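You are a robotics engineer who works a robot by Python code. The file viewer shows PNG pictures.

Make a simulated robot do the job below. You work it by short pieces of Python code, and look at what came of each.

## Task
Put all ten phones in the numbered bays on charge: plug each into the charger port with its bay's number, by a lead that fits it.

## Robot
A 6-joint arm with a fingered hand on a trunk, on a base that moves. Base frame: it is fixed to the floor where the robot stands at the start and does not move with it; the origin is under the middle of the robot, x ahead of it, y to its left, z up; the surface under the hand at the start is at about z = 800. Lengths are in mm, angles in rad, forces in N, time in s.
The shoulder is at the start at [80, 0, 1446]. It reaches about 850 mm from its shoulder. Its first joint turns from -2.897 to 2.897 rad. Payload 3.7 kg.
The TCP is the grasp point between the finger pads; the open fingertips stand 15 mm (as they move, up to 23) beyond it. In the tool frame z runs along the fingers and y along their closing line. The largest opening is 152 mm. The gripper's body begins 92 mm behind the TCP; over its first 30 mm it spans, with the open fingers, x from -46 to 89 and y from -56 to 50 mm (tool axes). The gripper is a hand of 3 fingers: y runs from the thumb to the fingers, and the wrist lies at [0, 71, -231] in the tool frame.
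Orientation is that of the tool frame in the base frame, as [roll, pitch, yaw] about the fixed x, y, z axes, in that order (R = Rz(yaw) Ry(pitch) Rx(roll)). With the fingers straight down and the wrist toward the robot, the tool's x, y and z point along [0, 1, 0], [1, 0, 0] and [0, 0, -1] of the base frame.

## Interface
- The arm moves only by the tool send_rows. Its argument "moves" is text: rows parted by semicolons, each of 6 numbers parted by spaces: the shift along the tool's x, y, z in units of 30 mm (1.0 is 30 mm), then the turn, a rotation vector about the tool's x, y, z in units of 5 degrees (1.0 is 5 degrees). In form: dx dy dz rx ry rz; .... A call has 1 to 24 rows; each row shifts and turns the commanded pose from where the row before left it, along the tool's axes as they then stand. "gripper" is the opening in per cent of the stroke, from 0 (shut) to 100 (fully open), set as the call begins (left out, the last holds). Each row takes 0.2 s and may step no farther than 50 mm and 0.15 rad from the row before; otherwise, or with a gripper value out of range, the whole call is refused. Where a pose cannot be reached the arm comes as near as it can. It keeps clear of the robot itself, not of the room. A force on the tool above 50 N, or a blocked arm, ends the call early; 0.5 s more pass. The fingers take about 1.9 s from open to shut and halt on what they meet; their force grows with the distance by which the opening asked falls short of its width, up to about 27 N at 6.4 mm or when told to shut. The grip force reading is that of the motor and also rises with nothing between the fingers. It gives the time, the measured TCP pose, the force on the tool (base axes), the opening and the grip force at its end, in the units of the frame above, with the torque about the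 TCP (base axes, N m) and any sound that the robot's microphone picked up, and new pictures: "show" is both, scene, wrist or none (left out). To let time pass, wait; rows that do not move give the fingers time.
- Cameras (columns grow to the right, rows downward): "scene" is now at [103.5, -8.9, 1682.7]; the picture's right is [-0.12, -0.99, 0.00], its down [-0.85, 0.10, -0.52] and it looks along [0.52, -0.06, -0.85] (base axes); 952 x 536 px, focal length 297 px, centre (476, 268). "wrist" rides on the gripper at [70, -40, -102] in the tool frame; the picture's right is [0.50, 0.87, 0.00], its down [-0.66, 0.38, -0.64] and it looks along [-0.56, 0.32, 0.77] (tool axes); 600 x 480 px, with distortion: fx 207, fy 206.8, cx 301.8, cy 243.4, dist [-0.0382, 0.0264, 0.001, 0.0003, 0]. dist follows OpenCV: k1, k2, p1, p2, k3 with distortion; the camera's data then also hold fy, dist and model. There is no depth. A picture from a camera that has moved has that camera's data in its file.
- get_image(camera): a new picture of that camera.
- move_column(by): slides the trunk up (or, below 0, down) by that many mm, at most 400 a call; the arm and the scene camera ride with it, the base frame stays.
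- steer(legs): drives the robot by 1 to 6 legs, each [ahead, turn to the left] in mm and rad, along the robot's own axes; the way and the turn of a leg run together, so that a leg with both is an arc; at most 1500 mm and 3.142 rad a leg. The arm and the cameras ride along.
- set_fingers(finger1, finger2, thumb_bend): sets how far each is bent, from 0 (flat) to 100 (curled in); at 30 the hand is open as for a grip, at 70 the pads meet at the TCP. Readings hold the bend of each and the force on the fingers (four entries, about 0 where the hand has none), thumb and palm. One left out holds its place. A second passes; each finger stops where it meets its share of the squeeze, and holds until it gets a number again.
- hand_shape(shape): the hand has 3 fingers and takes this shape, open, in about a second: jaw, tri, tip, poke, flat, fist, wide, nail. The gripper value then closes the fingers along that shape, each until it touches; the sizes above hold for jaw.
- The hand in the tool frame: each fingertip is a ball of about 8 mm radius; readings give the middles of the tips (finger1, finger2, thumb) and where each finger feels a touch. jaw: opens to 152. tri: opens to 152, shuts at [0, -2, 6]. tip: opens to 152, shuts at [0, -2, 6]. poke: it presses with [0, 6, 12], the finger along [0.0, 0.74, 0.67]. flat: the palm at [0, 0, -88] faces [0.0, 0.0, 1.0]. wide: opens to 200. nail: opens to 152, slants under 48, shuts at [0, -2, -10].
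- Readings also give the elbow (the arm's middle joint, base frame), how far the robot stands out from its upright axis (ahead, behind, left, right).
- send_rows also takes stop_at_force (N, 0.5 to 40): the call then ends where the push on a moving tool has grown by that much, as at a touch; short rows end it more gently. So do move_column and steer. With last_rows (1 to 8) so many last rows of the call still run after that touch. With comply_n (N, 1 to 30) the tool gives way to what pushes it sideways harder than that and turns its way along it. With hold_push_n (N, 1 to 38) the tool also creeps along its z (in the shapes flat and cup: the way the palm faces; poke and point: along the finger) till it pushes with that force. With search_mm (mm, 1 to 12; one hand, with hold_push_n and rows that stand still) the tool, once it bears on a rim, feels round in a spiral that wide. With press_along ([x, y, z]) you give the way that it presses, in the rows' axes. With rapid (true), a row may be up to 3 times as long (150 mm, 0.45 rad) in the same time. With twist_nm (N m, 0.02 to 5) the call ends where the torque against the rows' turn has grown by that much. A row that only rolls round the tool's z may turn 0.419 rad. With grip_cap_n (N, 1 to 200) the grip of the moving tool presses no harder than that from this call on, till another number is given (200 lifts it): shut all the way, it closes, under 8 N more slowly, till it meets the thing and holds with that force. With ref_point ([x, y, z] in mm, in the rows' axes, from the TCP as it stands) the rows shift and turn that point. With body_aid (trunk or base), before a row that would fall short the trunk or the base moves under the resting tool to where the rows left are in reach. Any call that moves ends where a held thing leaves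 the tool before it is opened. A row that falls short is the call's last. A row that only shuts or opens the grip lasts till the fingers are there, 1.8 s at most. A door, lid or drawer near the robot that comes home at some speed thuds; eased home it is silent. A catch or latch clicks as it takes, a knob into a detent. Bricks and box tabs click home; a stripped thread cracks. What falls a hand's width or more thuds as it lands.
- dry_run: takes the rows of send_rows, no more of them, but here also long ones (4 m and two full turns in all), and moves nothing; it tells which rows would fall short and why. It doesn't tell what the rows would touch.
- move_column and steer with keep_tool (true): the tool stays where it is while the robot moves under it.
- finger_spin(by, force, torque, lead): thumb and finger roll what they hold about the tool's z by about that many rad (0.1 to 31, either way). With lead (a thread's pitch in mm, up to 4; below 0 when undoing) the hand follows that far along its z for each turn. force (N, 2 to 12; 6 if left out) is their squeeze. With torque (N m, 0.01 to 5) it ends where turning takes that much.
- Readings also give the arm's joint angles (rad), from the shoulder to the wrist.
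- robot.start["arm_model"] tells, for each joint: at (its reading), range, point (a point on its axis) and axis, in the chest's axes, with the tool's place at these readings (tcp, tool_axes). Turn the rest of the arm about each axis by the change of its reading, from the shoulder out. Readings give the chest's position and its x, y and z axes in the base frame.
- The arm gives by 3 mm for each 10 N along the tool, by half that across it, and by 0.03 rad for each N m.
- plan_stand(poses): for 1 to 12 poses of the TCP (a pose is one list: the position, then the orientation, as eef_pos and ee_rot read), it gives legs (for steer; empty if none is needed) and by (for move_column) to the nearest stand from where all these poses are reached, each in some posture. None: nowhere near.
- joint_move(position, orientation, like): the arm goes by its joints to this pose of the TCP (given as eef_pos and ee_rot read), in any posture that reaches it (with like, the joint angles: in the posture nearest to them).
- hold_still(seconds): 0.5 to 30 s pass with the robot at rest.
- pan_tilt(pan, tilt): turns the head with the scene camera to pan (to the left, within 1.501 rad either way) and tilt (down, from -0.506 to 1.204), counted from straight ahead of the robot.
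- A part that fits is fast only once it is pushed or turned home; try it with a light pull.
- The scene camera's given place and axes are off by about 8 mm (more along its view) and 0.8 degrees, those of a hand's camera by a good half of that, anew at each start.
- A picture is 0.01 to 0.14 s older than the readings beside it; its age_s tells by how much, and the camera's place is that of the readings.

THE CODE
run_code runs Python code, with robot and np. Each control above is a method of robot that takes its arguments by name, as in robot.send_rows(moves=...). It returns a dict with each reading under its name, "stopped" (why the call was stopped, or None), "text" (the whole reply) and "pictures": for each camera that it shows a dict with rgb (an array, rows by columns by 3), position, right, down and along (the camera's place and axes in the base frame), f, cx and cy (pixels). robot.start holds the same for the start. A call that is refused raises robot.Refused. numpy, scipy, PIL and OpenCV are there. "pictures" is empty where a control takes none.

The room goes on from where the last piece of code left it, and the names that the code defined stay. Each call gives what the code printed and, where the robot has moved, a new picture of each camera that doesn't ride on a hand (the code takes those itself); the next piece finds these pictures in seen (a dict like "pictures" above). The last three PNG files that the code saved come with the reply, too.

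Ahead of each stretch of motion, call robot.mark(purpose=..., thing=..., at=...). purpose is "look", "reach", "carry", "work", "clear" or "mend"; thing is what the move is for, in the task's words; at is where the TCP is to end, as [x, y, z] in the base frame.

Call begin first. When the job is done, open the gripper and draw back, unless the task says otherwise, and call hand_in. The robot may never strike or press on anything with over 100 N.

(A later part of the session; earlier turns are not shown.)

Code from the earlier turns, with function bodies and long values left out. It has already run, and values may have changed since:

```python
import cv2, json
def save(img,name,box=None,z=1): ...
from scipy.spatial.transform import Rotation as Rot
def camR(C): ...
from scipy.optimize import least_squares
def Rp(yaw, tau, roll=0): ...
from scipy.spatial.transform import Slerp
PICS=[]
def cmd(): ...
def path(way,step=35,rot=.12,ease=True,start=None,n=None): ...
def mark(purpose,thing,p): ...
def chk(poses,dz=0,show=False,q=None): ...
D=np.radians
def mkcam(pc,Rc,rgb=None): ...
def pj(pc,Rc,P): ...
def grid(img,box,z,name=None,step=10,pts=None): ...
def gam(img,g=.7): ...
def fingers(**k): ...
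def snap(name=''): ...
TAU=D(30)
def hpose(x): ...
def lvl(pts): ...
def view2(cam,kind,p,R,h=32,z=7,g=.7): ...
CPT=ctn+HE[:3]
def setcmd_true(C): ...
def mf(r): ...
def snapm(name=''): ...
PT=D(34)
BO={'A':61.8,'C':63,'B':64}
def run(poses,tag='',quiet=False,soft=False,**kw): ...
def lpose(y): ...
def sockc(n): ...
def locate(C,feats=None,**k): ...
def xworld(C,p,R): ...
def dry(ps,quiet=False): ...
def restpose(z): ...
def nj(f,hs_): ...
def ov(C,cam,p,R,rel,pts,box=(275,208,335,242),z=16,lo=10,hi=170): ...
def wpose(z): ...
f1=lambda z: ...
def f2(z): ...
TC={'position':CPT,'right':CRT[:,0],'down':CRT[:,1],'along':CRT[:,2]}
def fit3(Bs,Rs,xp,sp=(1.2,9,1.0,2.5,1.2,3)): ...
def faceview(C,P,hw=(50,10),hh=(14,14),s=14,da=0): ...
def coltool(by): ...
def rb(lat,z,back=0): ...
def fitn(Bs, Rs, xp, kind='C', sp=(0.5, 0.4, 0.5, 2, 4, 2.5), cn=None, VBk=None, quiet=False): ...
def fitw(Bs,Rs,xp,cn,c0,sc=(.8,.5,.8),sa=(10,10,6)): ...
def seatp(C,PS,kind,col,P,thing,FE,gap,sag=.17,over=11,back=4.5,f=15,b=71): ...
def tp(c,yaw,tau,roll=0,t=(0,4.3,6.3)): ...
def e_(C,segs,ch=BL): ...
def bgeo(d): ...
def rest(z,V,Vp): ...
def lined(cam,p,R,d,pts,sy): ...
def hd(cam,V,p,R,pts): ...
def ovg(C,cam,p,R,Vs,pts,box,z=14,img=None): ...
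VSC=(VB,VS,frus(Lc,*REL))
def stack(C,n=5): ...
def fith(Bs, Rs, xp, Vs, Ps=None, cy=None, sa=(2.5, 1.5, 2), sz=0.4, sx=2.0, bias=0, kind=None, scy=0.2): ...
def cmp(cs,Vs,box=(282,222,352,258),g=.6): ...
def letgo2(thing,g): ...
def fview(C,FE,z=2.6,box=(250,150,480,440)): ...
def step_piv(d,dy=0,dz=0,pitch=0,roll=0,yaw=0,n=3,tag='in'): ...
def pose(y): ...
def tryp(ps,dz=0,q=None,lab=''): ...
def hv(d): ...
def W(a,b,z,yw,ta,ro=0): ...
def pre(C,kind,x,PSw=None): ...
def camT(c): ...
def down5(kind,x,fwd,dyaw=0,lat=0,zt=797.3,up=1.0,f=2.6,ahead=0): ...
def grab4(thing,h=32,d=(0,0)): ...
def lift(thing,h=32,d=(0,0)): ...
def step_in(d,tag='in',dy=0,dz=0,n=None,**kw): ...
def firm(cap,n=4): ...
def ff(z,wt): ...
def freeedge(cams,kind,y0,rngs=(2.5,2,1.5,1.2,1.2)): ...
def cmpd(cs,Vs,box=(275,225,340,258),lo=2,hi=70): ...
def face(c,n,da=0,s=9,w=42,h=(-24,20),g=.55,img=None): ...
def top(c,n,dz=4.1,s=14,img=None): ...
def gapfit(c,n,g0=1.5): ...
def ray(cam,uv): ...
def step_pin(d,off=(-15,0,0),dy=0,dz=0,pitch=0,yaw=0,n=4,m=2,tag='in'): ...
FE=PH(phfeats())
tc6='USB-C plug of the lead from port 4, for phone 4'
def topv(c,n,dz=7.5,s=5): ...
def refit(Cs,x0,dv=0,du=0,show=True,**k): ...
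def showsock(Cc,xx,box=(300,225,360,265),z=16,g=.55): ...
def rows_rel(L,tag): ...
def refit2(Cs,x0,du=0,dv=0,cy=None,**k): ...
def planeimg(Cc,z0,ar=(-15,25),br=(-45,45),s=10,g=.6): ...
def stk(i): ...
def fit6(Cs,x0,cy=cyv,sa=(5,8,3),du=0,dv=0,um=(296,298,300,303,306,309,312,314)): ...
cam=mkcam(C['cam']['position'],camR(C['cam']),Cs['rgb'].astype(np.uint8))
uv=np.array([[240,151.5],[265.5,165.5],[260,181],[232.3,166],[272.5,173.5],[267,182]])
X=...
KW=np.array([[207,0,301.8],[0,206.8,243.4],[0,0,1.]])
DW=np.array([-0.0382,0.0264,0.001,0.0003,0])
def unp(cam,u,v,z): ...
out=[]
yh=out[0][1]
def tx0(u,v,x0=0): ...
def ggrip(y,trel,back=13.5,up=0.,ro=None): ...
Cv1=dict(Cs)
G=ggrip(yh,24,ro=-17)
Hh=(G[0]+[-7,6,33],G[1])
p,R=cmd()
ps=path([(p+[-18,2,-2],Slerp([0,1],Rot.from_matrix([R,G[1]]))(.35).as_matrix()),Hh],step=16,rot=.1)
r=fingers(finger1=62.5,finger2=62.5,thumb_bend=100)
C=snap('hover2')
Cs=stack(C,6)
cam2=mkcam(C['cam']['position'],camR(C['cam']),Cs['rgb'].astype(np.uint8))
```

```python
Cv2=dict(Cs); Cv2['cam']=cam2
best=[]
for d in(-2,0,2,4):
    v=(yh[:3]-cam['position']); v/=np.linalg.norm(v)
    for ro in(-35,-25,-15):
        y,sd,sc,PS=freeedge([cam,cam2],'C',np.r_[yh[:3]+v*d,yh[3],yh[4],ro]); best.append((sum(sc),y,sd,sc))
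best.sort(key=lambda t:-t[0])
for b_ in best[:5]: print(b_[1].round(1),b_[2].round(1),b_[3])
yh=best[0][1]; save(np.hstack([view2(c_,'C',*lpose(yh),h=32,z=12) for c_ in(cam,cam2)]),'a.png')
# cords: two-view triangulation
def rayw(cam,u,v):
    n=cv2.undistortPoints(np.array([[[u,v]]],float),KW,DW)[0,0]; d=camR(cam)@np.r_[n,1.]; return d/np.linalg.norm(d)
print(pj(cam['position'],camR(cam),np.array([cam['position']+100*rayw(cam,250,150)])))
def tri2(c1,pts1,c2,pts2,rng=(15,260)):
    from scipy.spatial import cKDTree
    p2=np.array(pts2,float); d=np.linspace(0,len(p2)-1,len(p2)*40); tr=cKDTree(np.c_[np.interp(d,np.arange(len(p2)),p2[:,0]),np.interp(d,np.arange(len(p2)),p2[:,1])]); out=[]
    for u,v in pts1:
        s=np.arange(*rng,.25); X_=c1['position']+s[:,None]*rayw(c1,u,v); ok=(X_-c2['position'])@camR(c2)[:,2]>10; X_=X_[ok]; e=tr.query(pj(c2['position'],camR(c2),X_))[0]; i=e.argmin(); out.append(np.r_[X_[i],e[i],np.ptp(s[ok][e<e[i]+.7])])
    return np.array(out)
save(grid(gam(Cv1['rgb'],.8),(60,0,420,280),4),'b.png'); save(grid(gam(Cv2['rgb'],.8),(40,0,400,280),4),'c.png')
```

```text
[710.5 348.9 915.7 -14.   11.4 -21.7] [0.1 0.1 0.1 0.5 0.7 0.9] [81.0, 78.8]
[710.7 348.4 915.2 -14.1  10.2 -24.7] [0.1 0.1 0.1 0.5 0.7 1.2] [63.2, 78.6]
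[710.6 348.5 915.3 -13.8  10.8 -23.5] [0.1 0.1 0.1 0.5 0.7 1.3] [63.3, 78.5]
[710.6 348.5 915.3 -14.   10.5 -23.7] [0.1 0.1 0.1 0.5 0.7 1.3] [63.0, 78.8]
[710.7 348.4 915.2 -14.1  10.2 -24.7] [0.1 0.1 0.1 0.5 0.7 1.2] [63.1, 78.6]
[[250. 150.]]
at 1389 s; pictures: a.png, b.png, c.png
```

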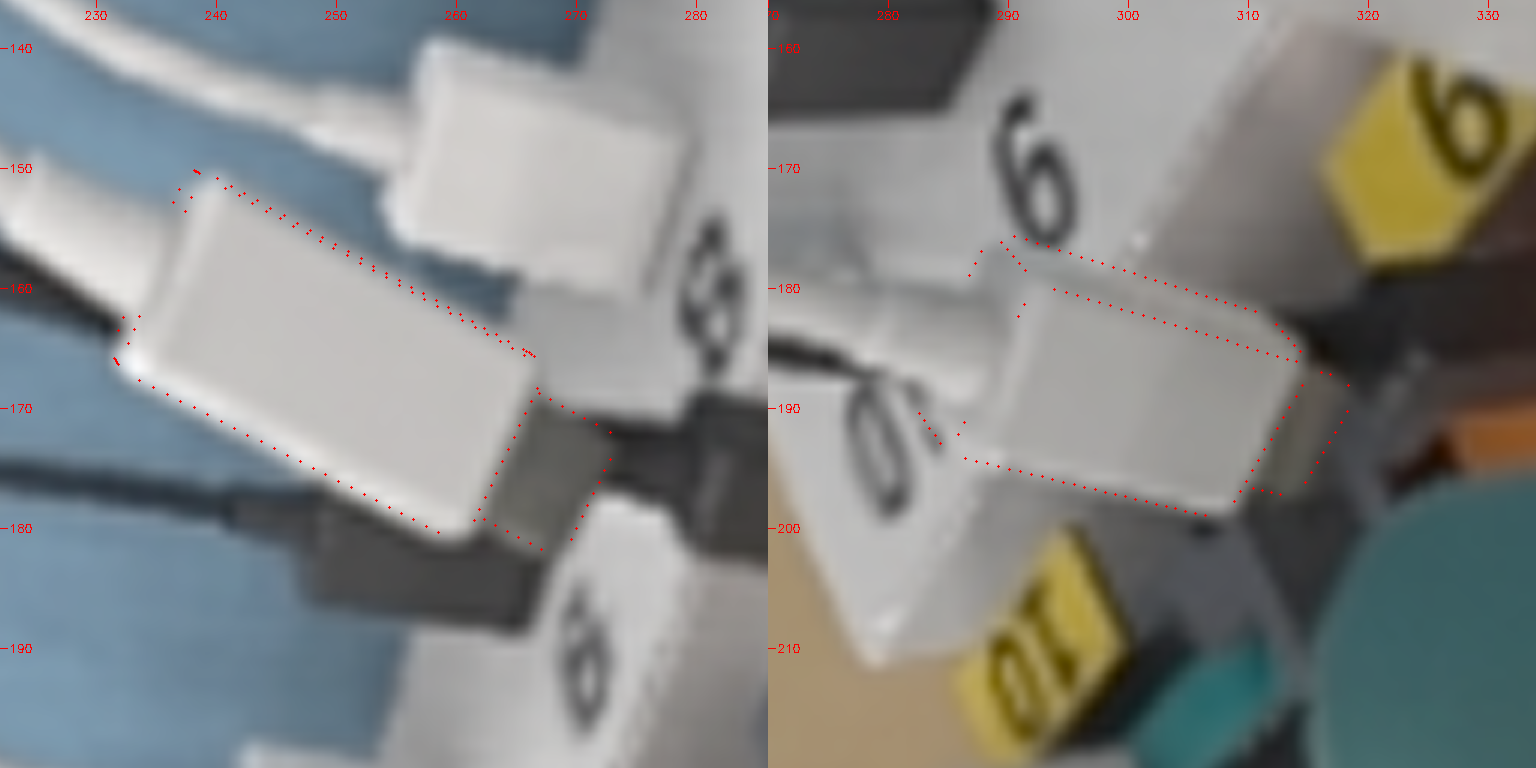

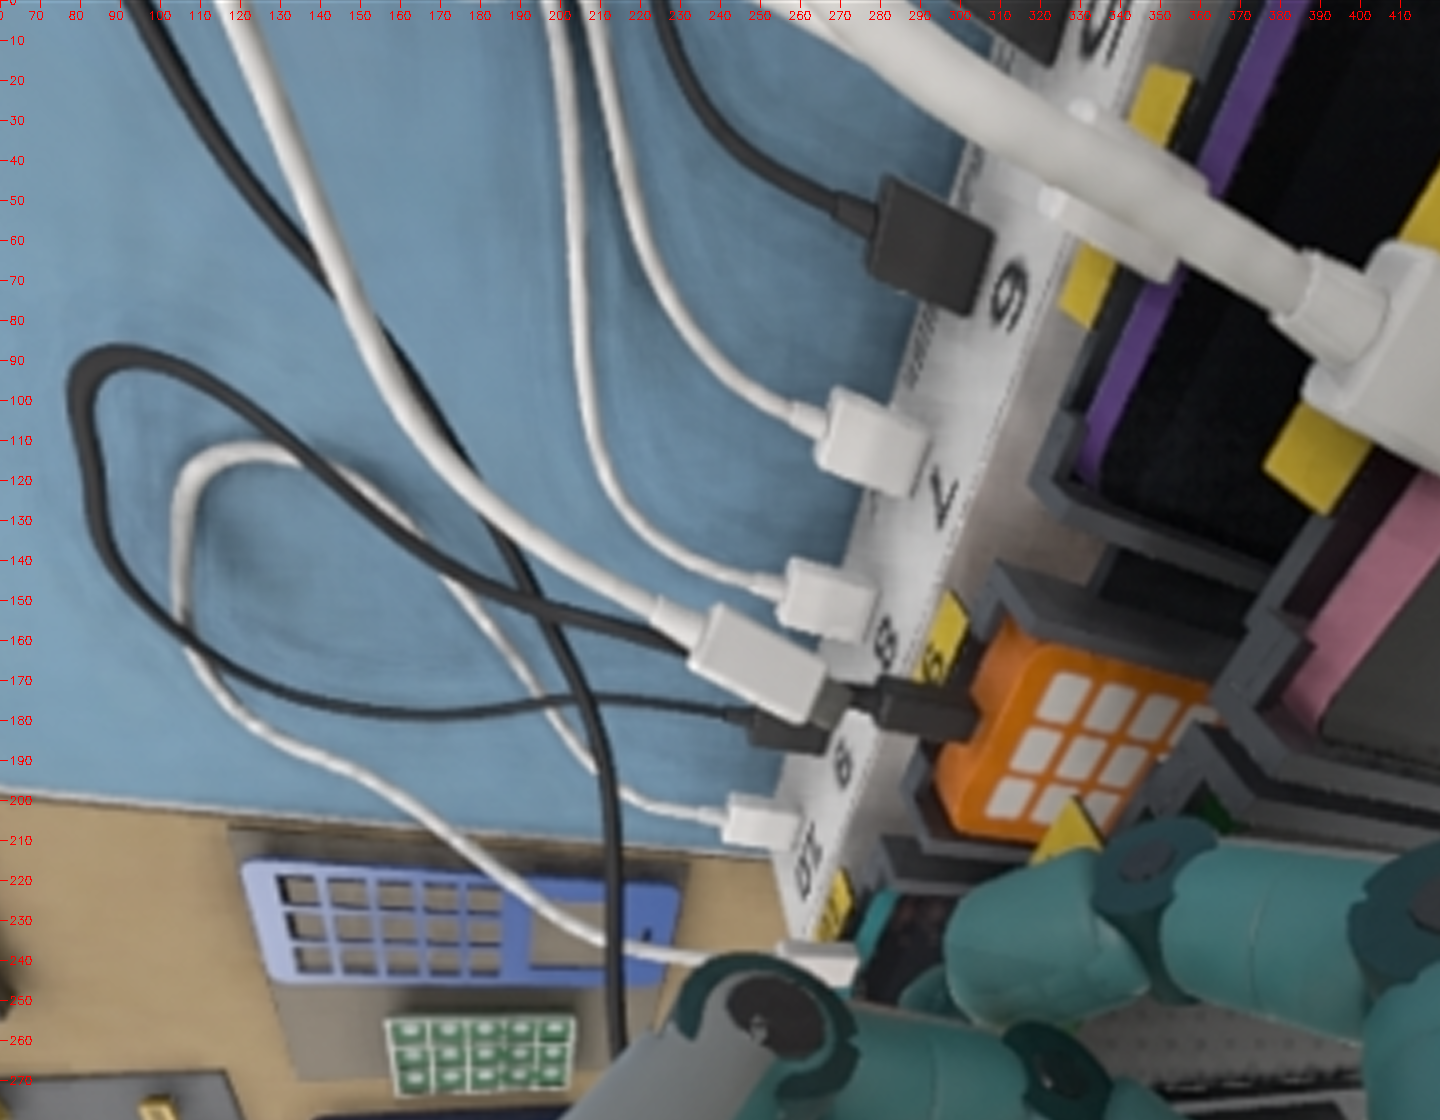

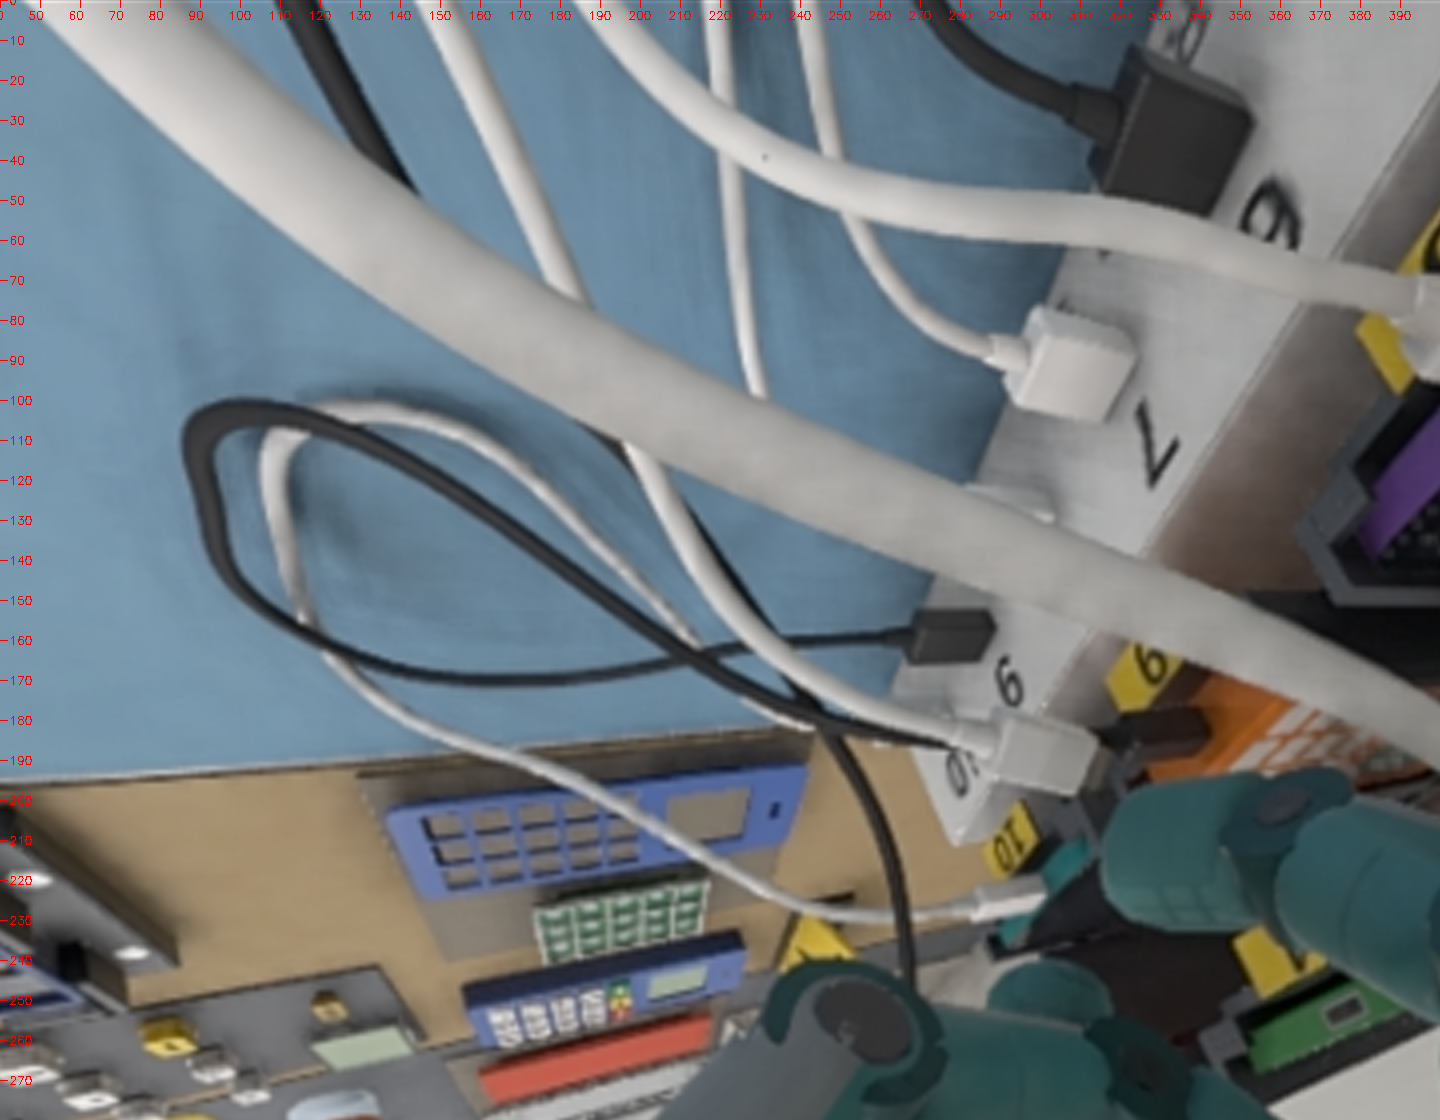

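```python
k9=tri2(cam,[(228,160),(210,155.5),(195,151),(175,143),(150,124)],cam2,[(300,187),(275,185.5),(260,183.5),(245,180.5),(225,170),(200,154),(160,128),(130,110)]); print('cord9',k9.round(1))
k5=tri2(cam,[(213,240),(212,200),(205,172),(190,142)],cam2,[(268,245),(266,225),(260,205),(248,186),(236,165),(215,135),(195,112)]); print('cord5',k5.round(1))
kw=tri2(cam,[(222,152),(200,140),(178,122),(160,100),(140,55),(120,5)],cam2,[(280,185),(260,179),(240,169),(220,149),(205,122),(180,68),(150,2)]); print('own',kw.round(1))
E3=[((50,0),(84,-5)),((100,50),(122,28)),((160,88),(176,66)),((230,124),(238,103)),((300,148),(306,131)),((360,170),(366,155))]
K3=[]
for a_,b_ in E3:
    r1,r2=rayw(cam2,*a_),rayw(cam2,*b_); ang=np.arccos(r1@r2); d=3.7/ang; m=(r1+r2)/np.linalg.norm(r1+r2); K3.append(cam2['position']+m*d); print(K3[-1].round(0),round(d))
print(cam2['position'])
p,Rq=lpose(yh); c9=np.r_[[[722,346.4,909.7],[714,346.5,909.5]],k9[:3,:3]]
print('cord 9 in plug frame',((c9-p)@Rq).round(1))
for trel,ro in((24,-17),(24,-10),(20,-12),(16,-12),(20,-18)):
    G=ggrip(yh,trel,ro=ro); cp=G[0]+G[1]@CPT; print(trel,ro,G[0].round(1),'cam',cp.round(0),np.linalg.norm(np.array(K3)-cp,axis=1).round(0),chk([G])[:2],'thumb',(G[0]+G[1]@[0,-25,-43]).round(0))
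```

```text
cord9 [[685.9 350.7 909.5   0.2   2.5]
 [674.7 349.5 906.    0.1   2.2]
 [665.7 348.5 901.9   0.1   2.5]
 [653.1 341.4 882.8   0.1   6.5]
 [637.3 344.1 868.1   0.1   6. ]]
cord5 [[679.7 296.6 935.6   5.5  10. ]
 [677.3 325.3 922.8   0.    4.5]
 [672.9 331.5 898.4   0.   16. ]
 [662.6 348.6 890.9   0.   12. ]]
own [[681.1 357.  912.4   0.    2.5]
 [668.1 359.9 908.5   0.1   3.5]
 [654.2 347.4 860.9   0.1  56.2]
 [647.7 372.6 898.7   0.   11.8]
 [646.9 398.3 934.9   0.   55. ]
 [646.3 410.6 947.2   0.2  79.2]]
[613. 438. 936.] 52
[616. 441. 946.] 42
[621. 439. 948.] 41
[630. 435. 949.] 45
[645. 432. 952.] 52
[660. 433. 959.] 57
[616.07 462.   982.17]
cord 9 in plug frame [[ 10.4   3.4  -7.5]
 [  2.7   1.2  -6.9]
 [-25.   -3.4  -2.7]
 [-36.1  -6.5  -5.4]
 [-45.2  -8.6  -8.8]]
24 -17 [688.  355.6 914.6] cam [628. 458. 954.] [30. 22. 21. 23. 31. 41.] (np.float64(0.381), np.float64(0.0)) thumb [646. 375. 934.]
24 -10 [687.9 355.2 914.7] cam [624. 451. 963.] [32. 22. 20. 22. 31. 40.] (np.float64(0.371), np.float64(0.0)) thumb [645. 371. 935.]
20 -12 [688.1 355.4 915.4] cam [630. 453. 967.] [38. 28. 25. 26. 30. 37.] (np.float64(0.337), np.float64(0.0)) thumb [647. 372. 938.]
16 -12 [688.3 355.5 916. ] cam [635. 453. 974.] [46. 36. 32. 31. 32. 35.] (np.float64(0.319), np.float64(0.0)) thumb [649. 373. 942.]
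20 -18 [688.2 355.8 915.2] cam [633. 460. 959.] [37. 28. 26. 26. 31. 38.] (np.float64(0.359), np.float64(0.0)) thumb [648. 376. 937.]
at 1389 s; pictures: none, as the robot has not moved
```

```python
setcmd_true(C); G=ggrip(yh,23,back=14,ro=-18); upv=lpose(np.r_[yh[:5],-14])[1][:,2]
ps=path([(G[0]+upv*14,G[1]),G],step=9,rot=.08); print(len(ps),chk(ps)[:2],G[0]); mark('mend',tc6,G[0]); r=run(ps,'to pads'); print(r['bend'],r['fingertips'],r['finger forces'])
C=snap('pads'); locate(C,FE); Cs=stack(C,5); cam3=mkcam(C['cam']['position'],camR(C['cam']),Cs['rgb'].astype(np.uint8))
p,Rq=lpose(yh); print('landing',Rq.T@(C['T'][0]-G[0]),'tips in plug frame',[(Rq.T@(C['T'][0]+C['T'][1]@np.array(t)-p)).round(1) for t in r['fingertips'][:2]])
save(view2(cam3,'C',p,Rq,h=40,z=11),'a.png'); save(gam(Cs['rgb'],.8),'b.png',z=2)
```

```text
6 (np.float64(0.263), np.float64(0.0)) [687.59 355.82 914.64]
to pads t 1390.8 stop None p [687.4  356.96 914.5 ] err [-0.19  1.14 -0.14] rerr [-0.34 -0.07  0.06] F [0.75 0.81 1.4 ] ff [0.0, 0.0, 0.0, 0.1, 0.1, 0.1] zc 1476.4
[62.0, 62.0, 100.0] [[20.1, 11.7, 5.8], [-19.7, 11.8, 6.2], [0.3, 30.5, -40.4]] [0.0, 0.0, 0.0, 0.1, 0.1, 0.1]
locate2 [ 0.47 -0.5   0.51 -0.03 -0.02  0.06] sd [0.09 0.07 0.08] med 0.22 [('L3', 26), ('S4', 5), ('L8', 27), ('L9', 5), ('D5', 9), ('D6', 51), ('D7', 33), ('D8', 54), ('D9', 33), ('D10', 19)]
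noise 2.2586283143882997
landing [0.26 0.31 0.17] tips in plug frame [array([-10.3,  20.2,   4.5]), array([-10. , -19.5,   1.8])]
at 1391 s; pictures: scene, a.png, b.png
```

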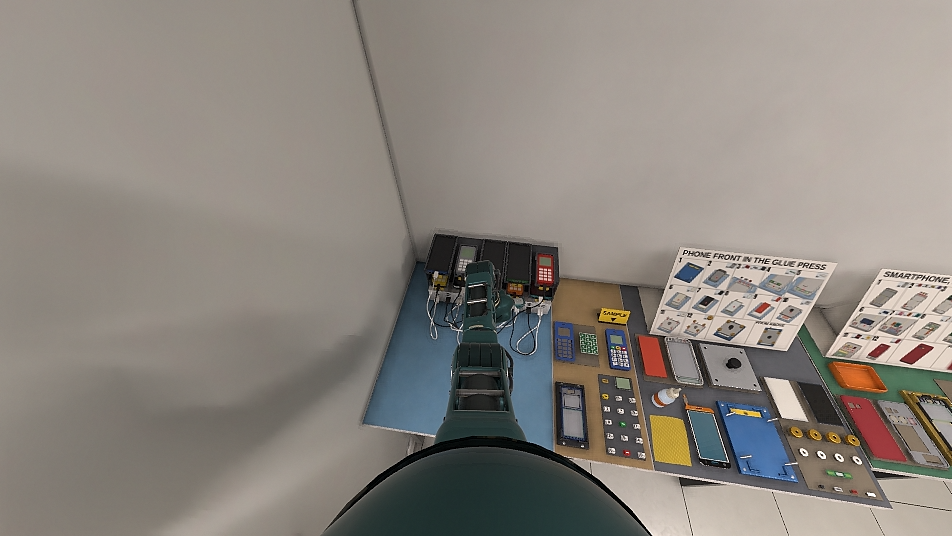

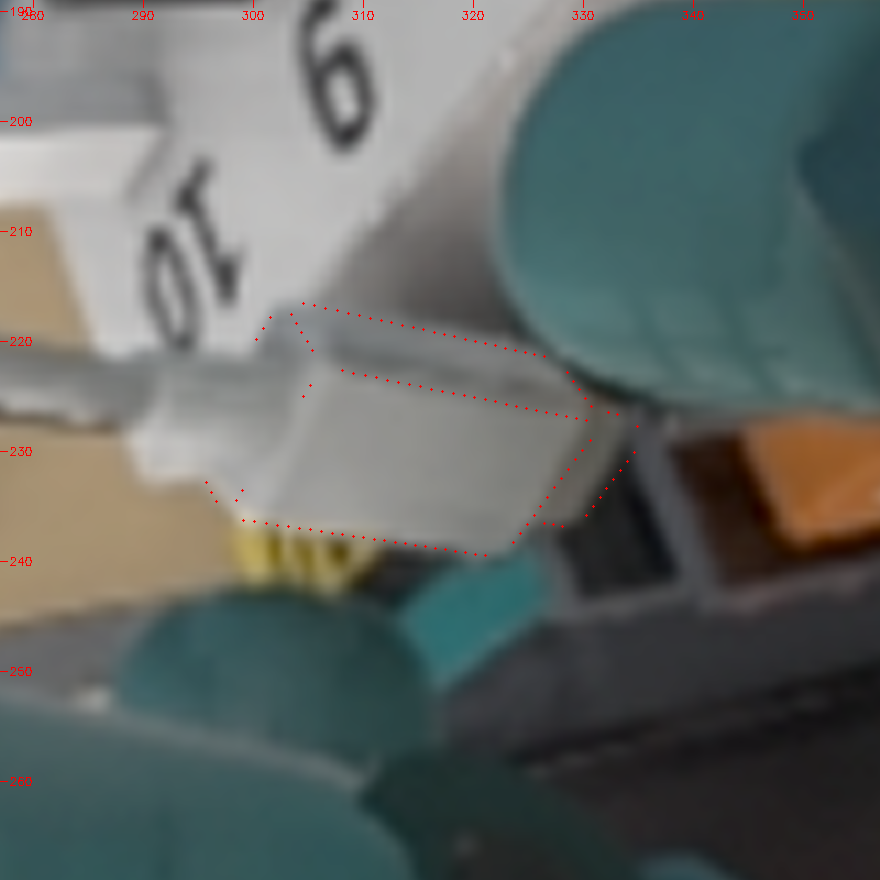

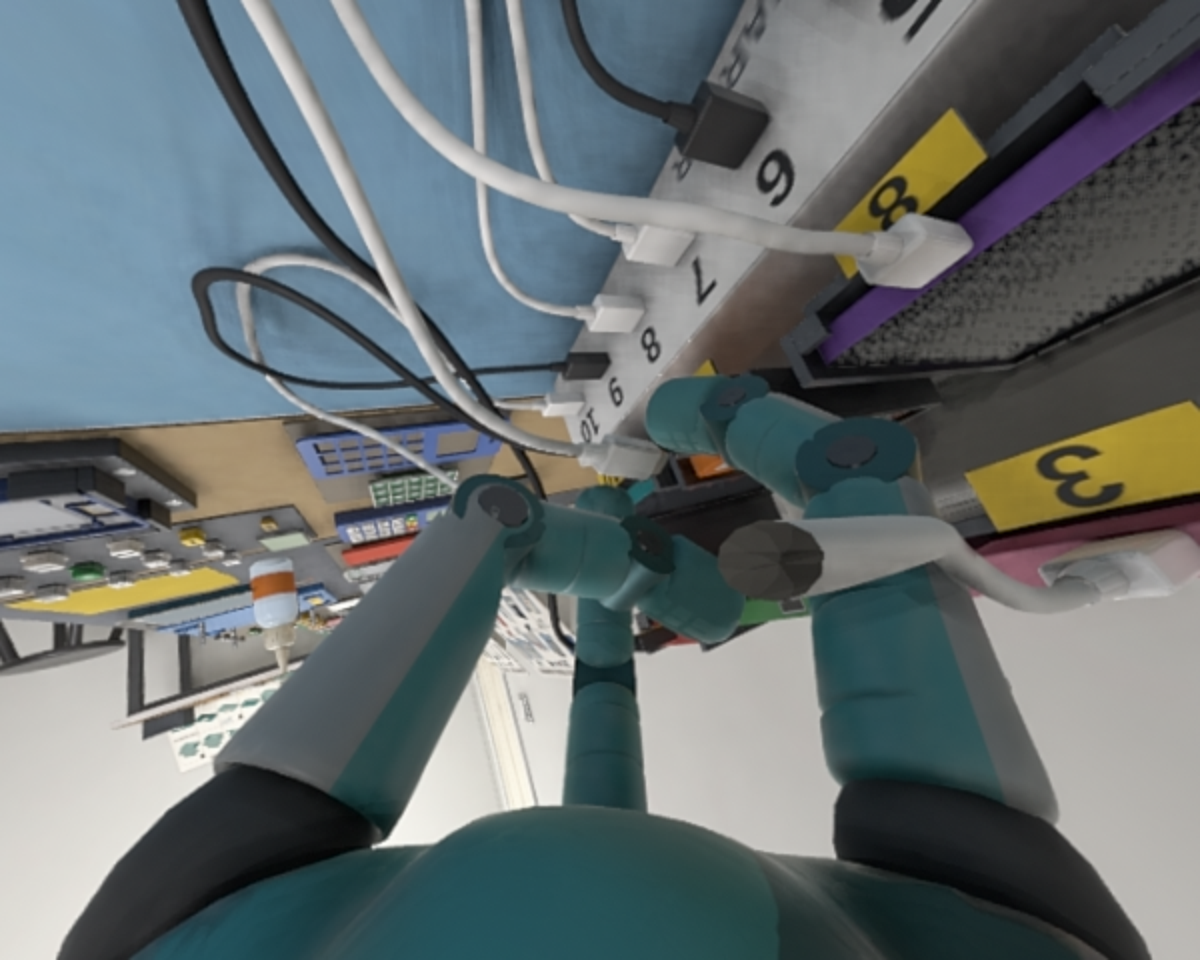

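```python
r=fingers(finger1=72,finger2=72); print(r['fingertips'],r.get('touch'),mf(r))
C=snapm('pads'); locate(C,FE); Cs=stack(C,6); cam4=mkcam(C['cam']['position'],camR(C['cam']),Cs['rgb'].astype(np.uint8))
if r.get('touch'): print('touch in plug frame',[(Rq.T@(C['T'][0]+C['T'][1]@np.array(t)-p)).round(1) for t in r['touch'][:2] if t is not None])
xw=xworld(C,p,Rq); print(xw); save(ovg(Cs,cam4,p,Rq,VSC,[],(276,205,346,256),img=gam(Cs['rgb'],.7)),'a.png')
```

```text
fingers None [66.0, 67.0, 100.0] [(14.2, 7.6), (12.3, 7.5), (-29.0, -38.2)] [6.5, 7.4, 0.0, 0.0, 0.0, 0.0]
[[12.5, 6.7, 7.6], [-10.6, 6.3, 7.5], [0.6, 29.0, -38.2]] [[7.4, 5.9, 11.1], [-4.7, 5.8, 8.3], None] [ 0.05 -0.1   0.44]
locate2 [ 0.65 -0.87  0.77  0.09 -0.03  0.12] sd [0.09 0.07 0.08] med 0.22 [('L3', 26), ('L4', 6), ('L8', 28), ('L9', 17), ('D5', 10), ('D6', 51), ('D7', 33), ('D8', 54), ('D9', 21)]
noise 4.290755539939126
touch in plug frame [array([-14. ,   7.7,  -3.3]), array([-15.1,  -4.5,  -1.5])]
[24.06 -0.11 -1.27 -0.04  6.86 -3.38]
at 1392 s; pictures: scene, a.png
```

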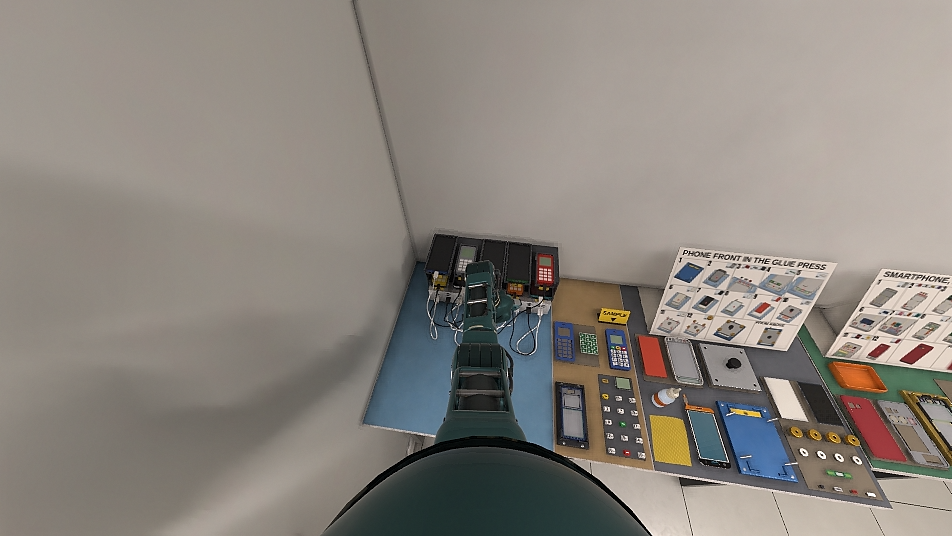

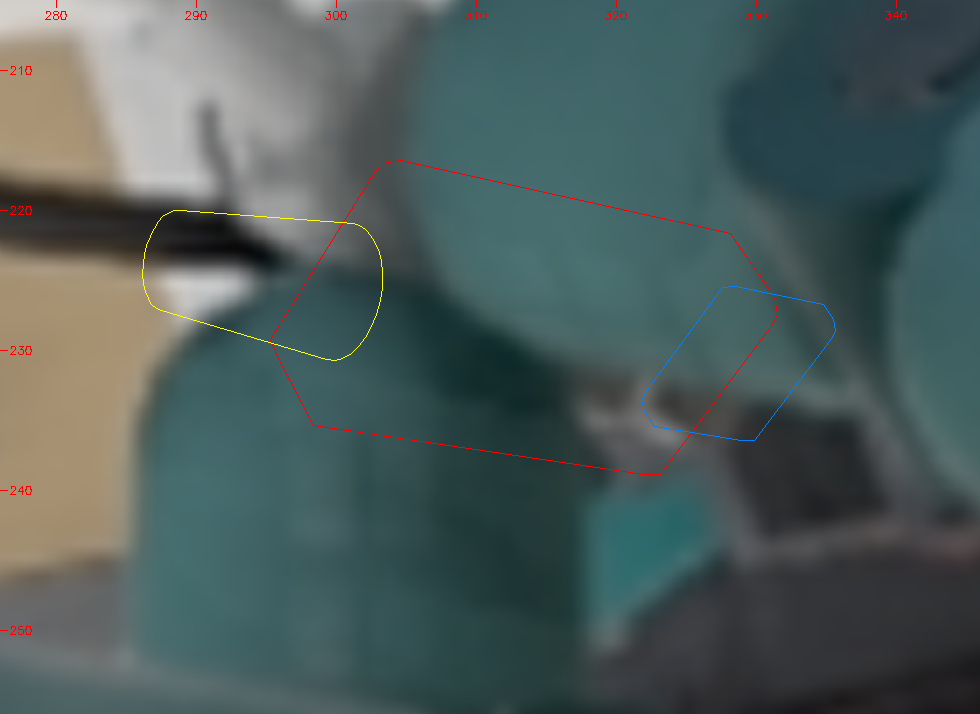

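```python
save(grid(gam(Cs['rgb'],.8),(240,165,360,265),10),'a.png'); save(gam(Cs['rgb'],.8),'b.png',z=2)
```

```text
at 1392 s; pictures: a.png, b.png
```

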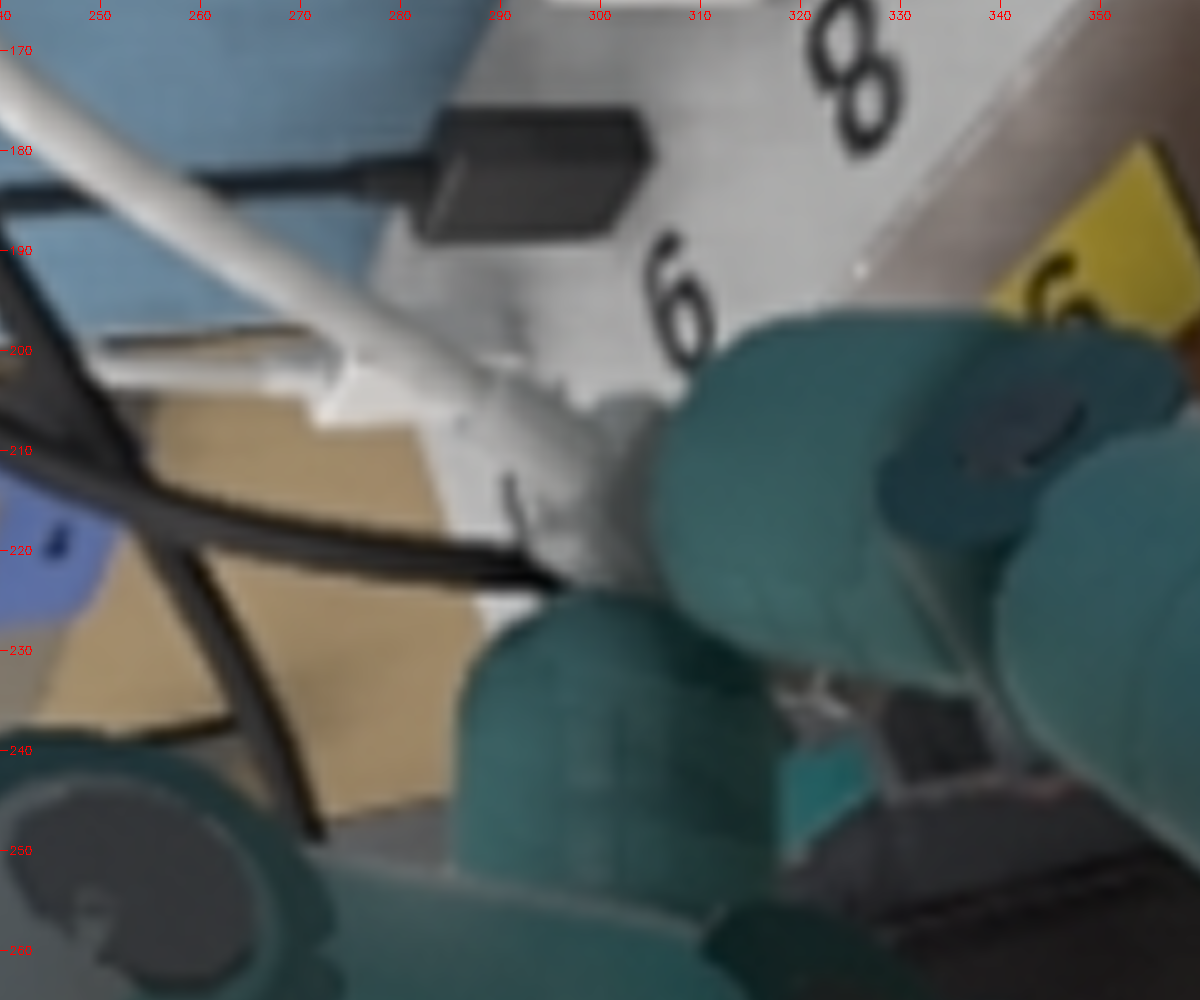

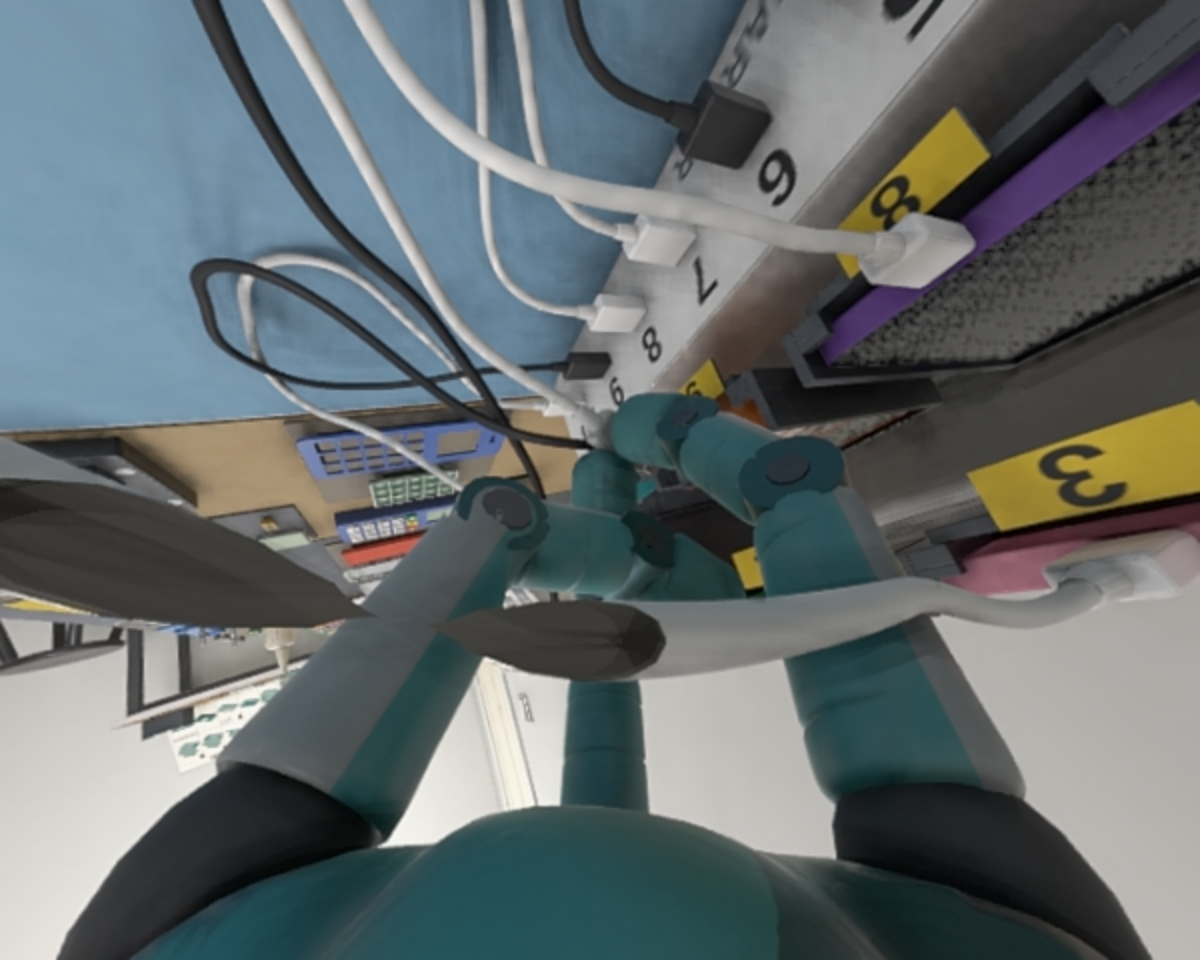

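```python
Cs=stack(C,14); gc=lvl([np.mean(r['touch'][:2],0)])[0]; print(gc)
def xgrip(gc,yaw,pit,roll,back=14,dz=0):
    Rr=lpose([0,0,0,yaw,pit,roll])[1]; return np.r_[gc+Rr@[back,0,-dz],yaw,pit,roll]
H_=[(0,30,-15),(-20,8,-15),(-10,20,-15),(-10,20,-45),(0,35,-45),(-15,15,-80)]
im0=np.clip((gam(Cs['rgb'],1.).astype(float)-60)*1.9,0,255).astype(np.uint8)
ims=[ovg(Cs,TC,*hpose(xgrip(gc,*h)),VSC,[],(278,192,338,246),z=9,img=im0) for h in H_]
save(np.vstack([np.hstack(ims[:3]),np.hstack(ims[3:])]),'a.png'); save(grid(im0,(272,192,338,246),18),'b.png')
```

```text
noise 1.536680069225246
[ 9.9  1.4 -5.5]
at 1392 s; pictures: a.png, b.png
```

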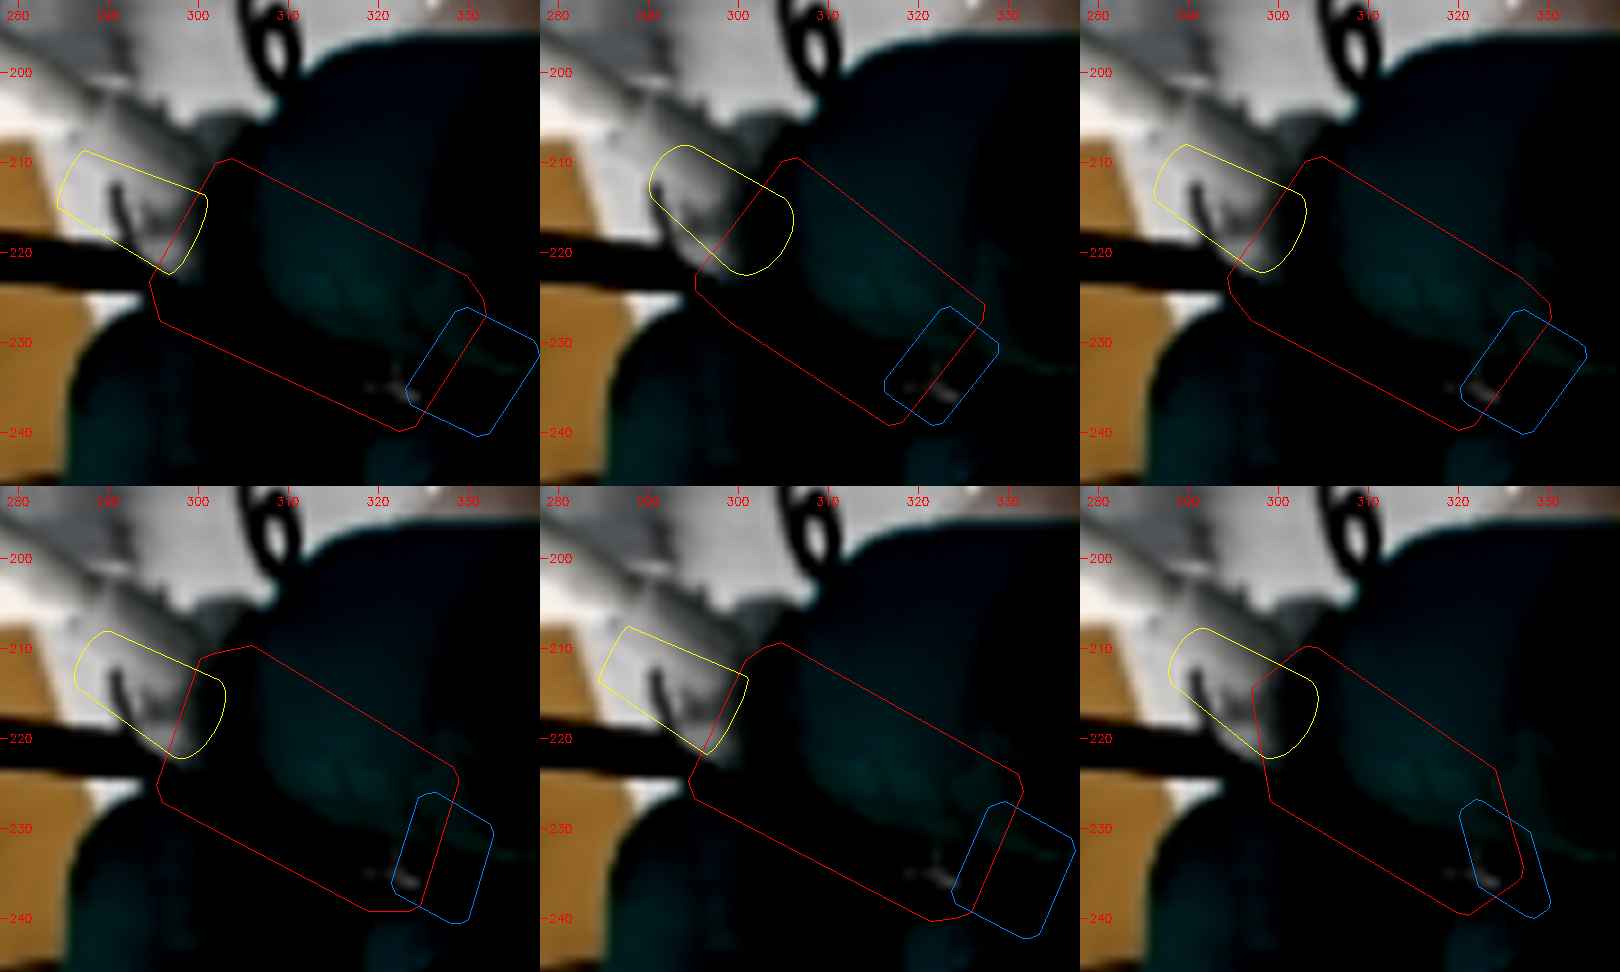

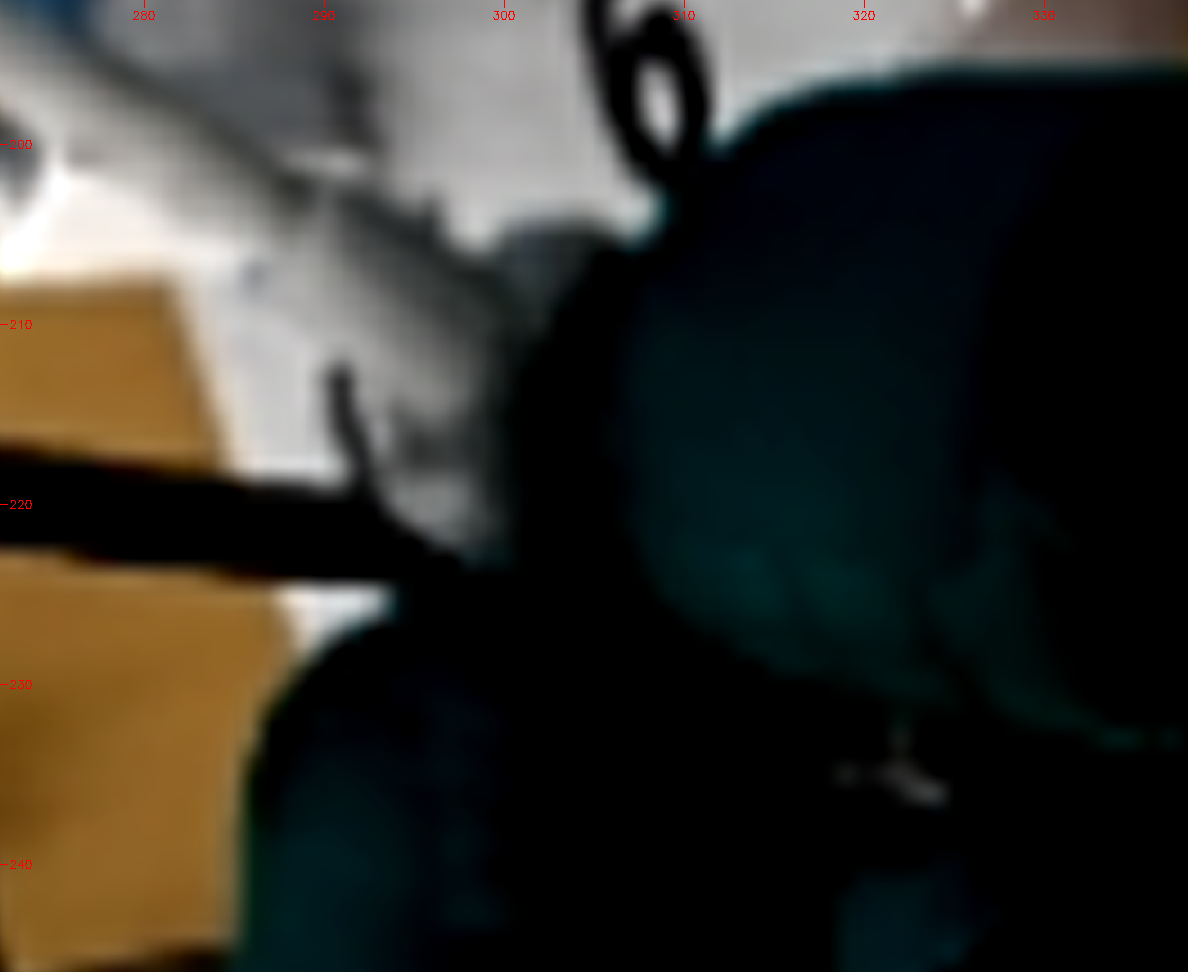

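```python
p,R=cmd(); mark('mend',tc6,p+upv*32+[-8,0,0]); r=run(path([(p+upv*16,R),(p+upv*32+[-8,0,0],R)],step=11),'lift',soft=True); print(r['fingertips'][:2],r.get('touch'),r['bend'])
C=snap('lift'); locate(C,FE); Cs=stack(C,6); save(grid(gam(Cs['rgb'],.8),(250,175,350,255),12),'a.png'); save(gam(Cs['rgb'],.8),'b.png',z=2)
```

```text
lift t 1393.4 stop None p [673.74 366.26 944.  ] err [-1.8   1.45 -1.08] rerr [-0.37 -0.   -0.07] F [-0.62  0.35 -0.4 ] ff [6.2, 6.0, 0.1, 0.0, 0.0, 0.0] zc 1476.4
[[10.1, 6.6, 7.8], [-6.9, 4.1, 5.8]] [[6.7, 8.2, 14.4], [-1.5, 5.6, 10.9], None] [67.0, 70.0, 100.0]
locate2 [-1.33 -0.75 -0.02  0.03  0.02  0.11] sd [0.14 0.08 0.09] med 0.24 [('L3', 36), ('L8', 28), ('L9', 19), ('D5', 6), ('D6', 46), ('D7', 33), ('D9', 27), ('D10', 8)]
noise 1.278611531088733
at 1393 s; pictures: scene, a.png, b.png
```

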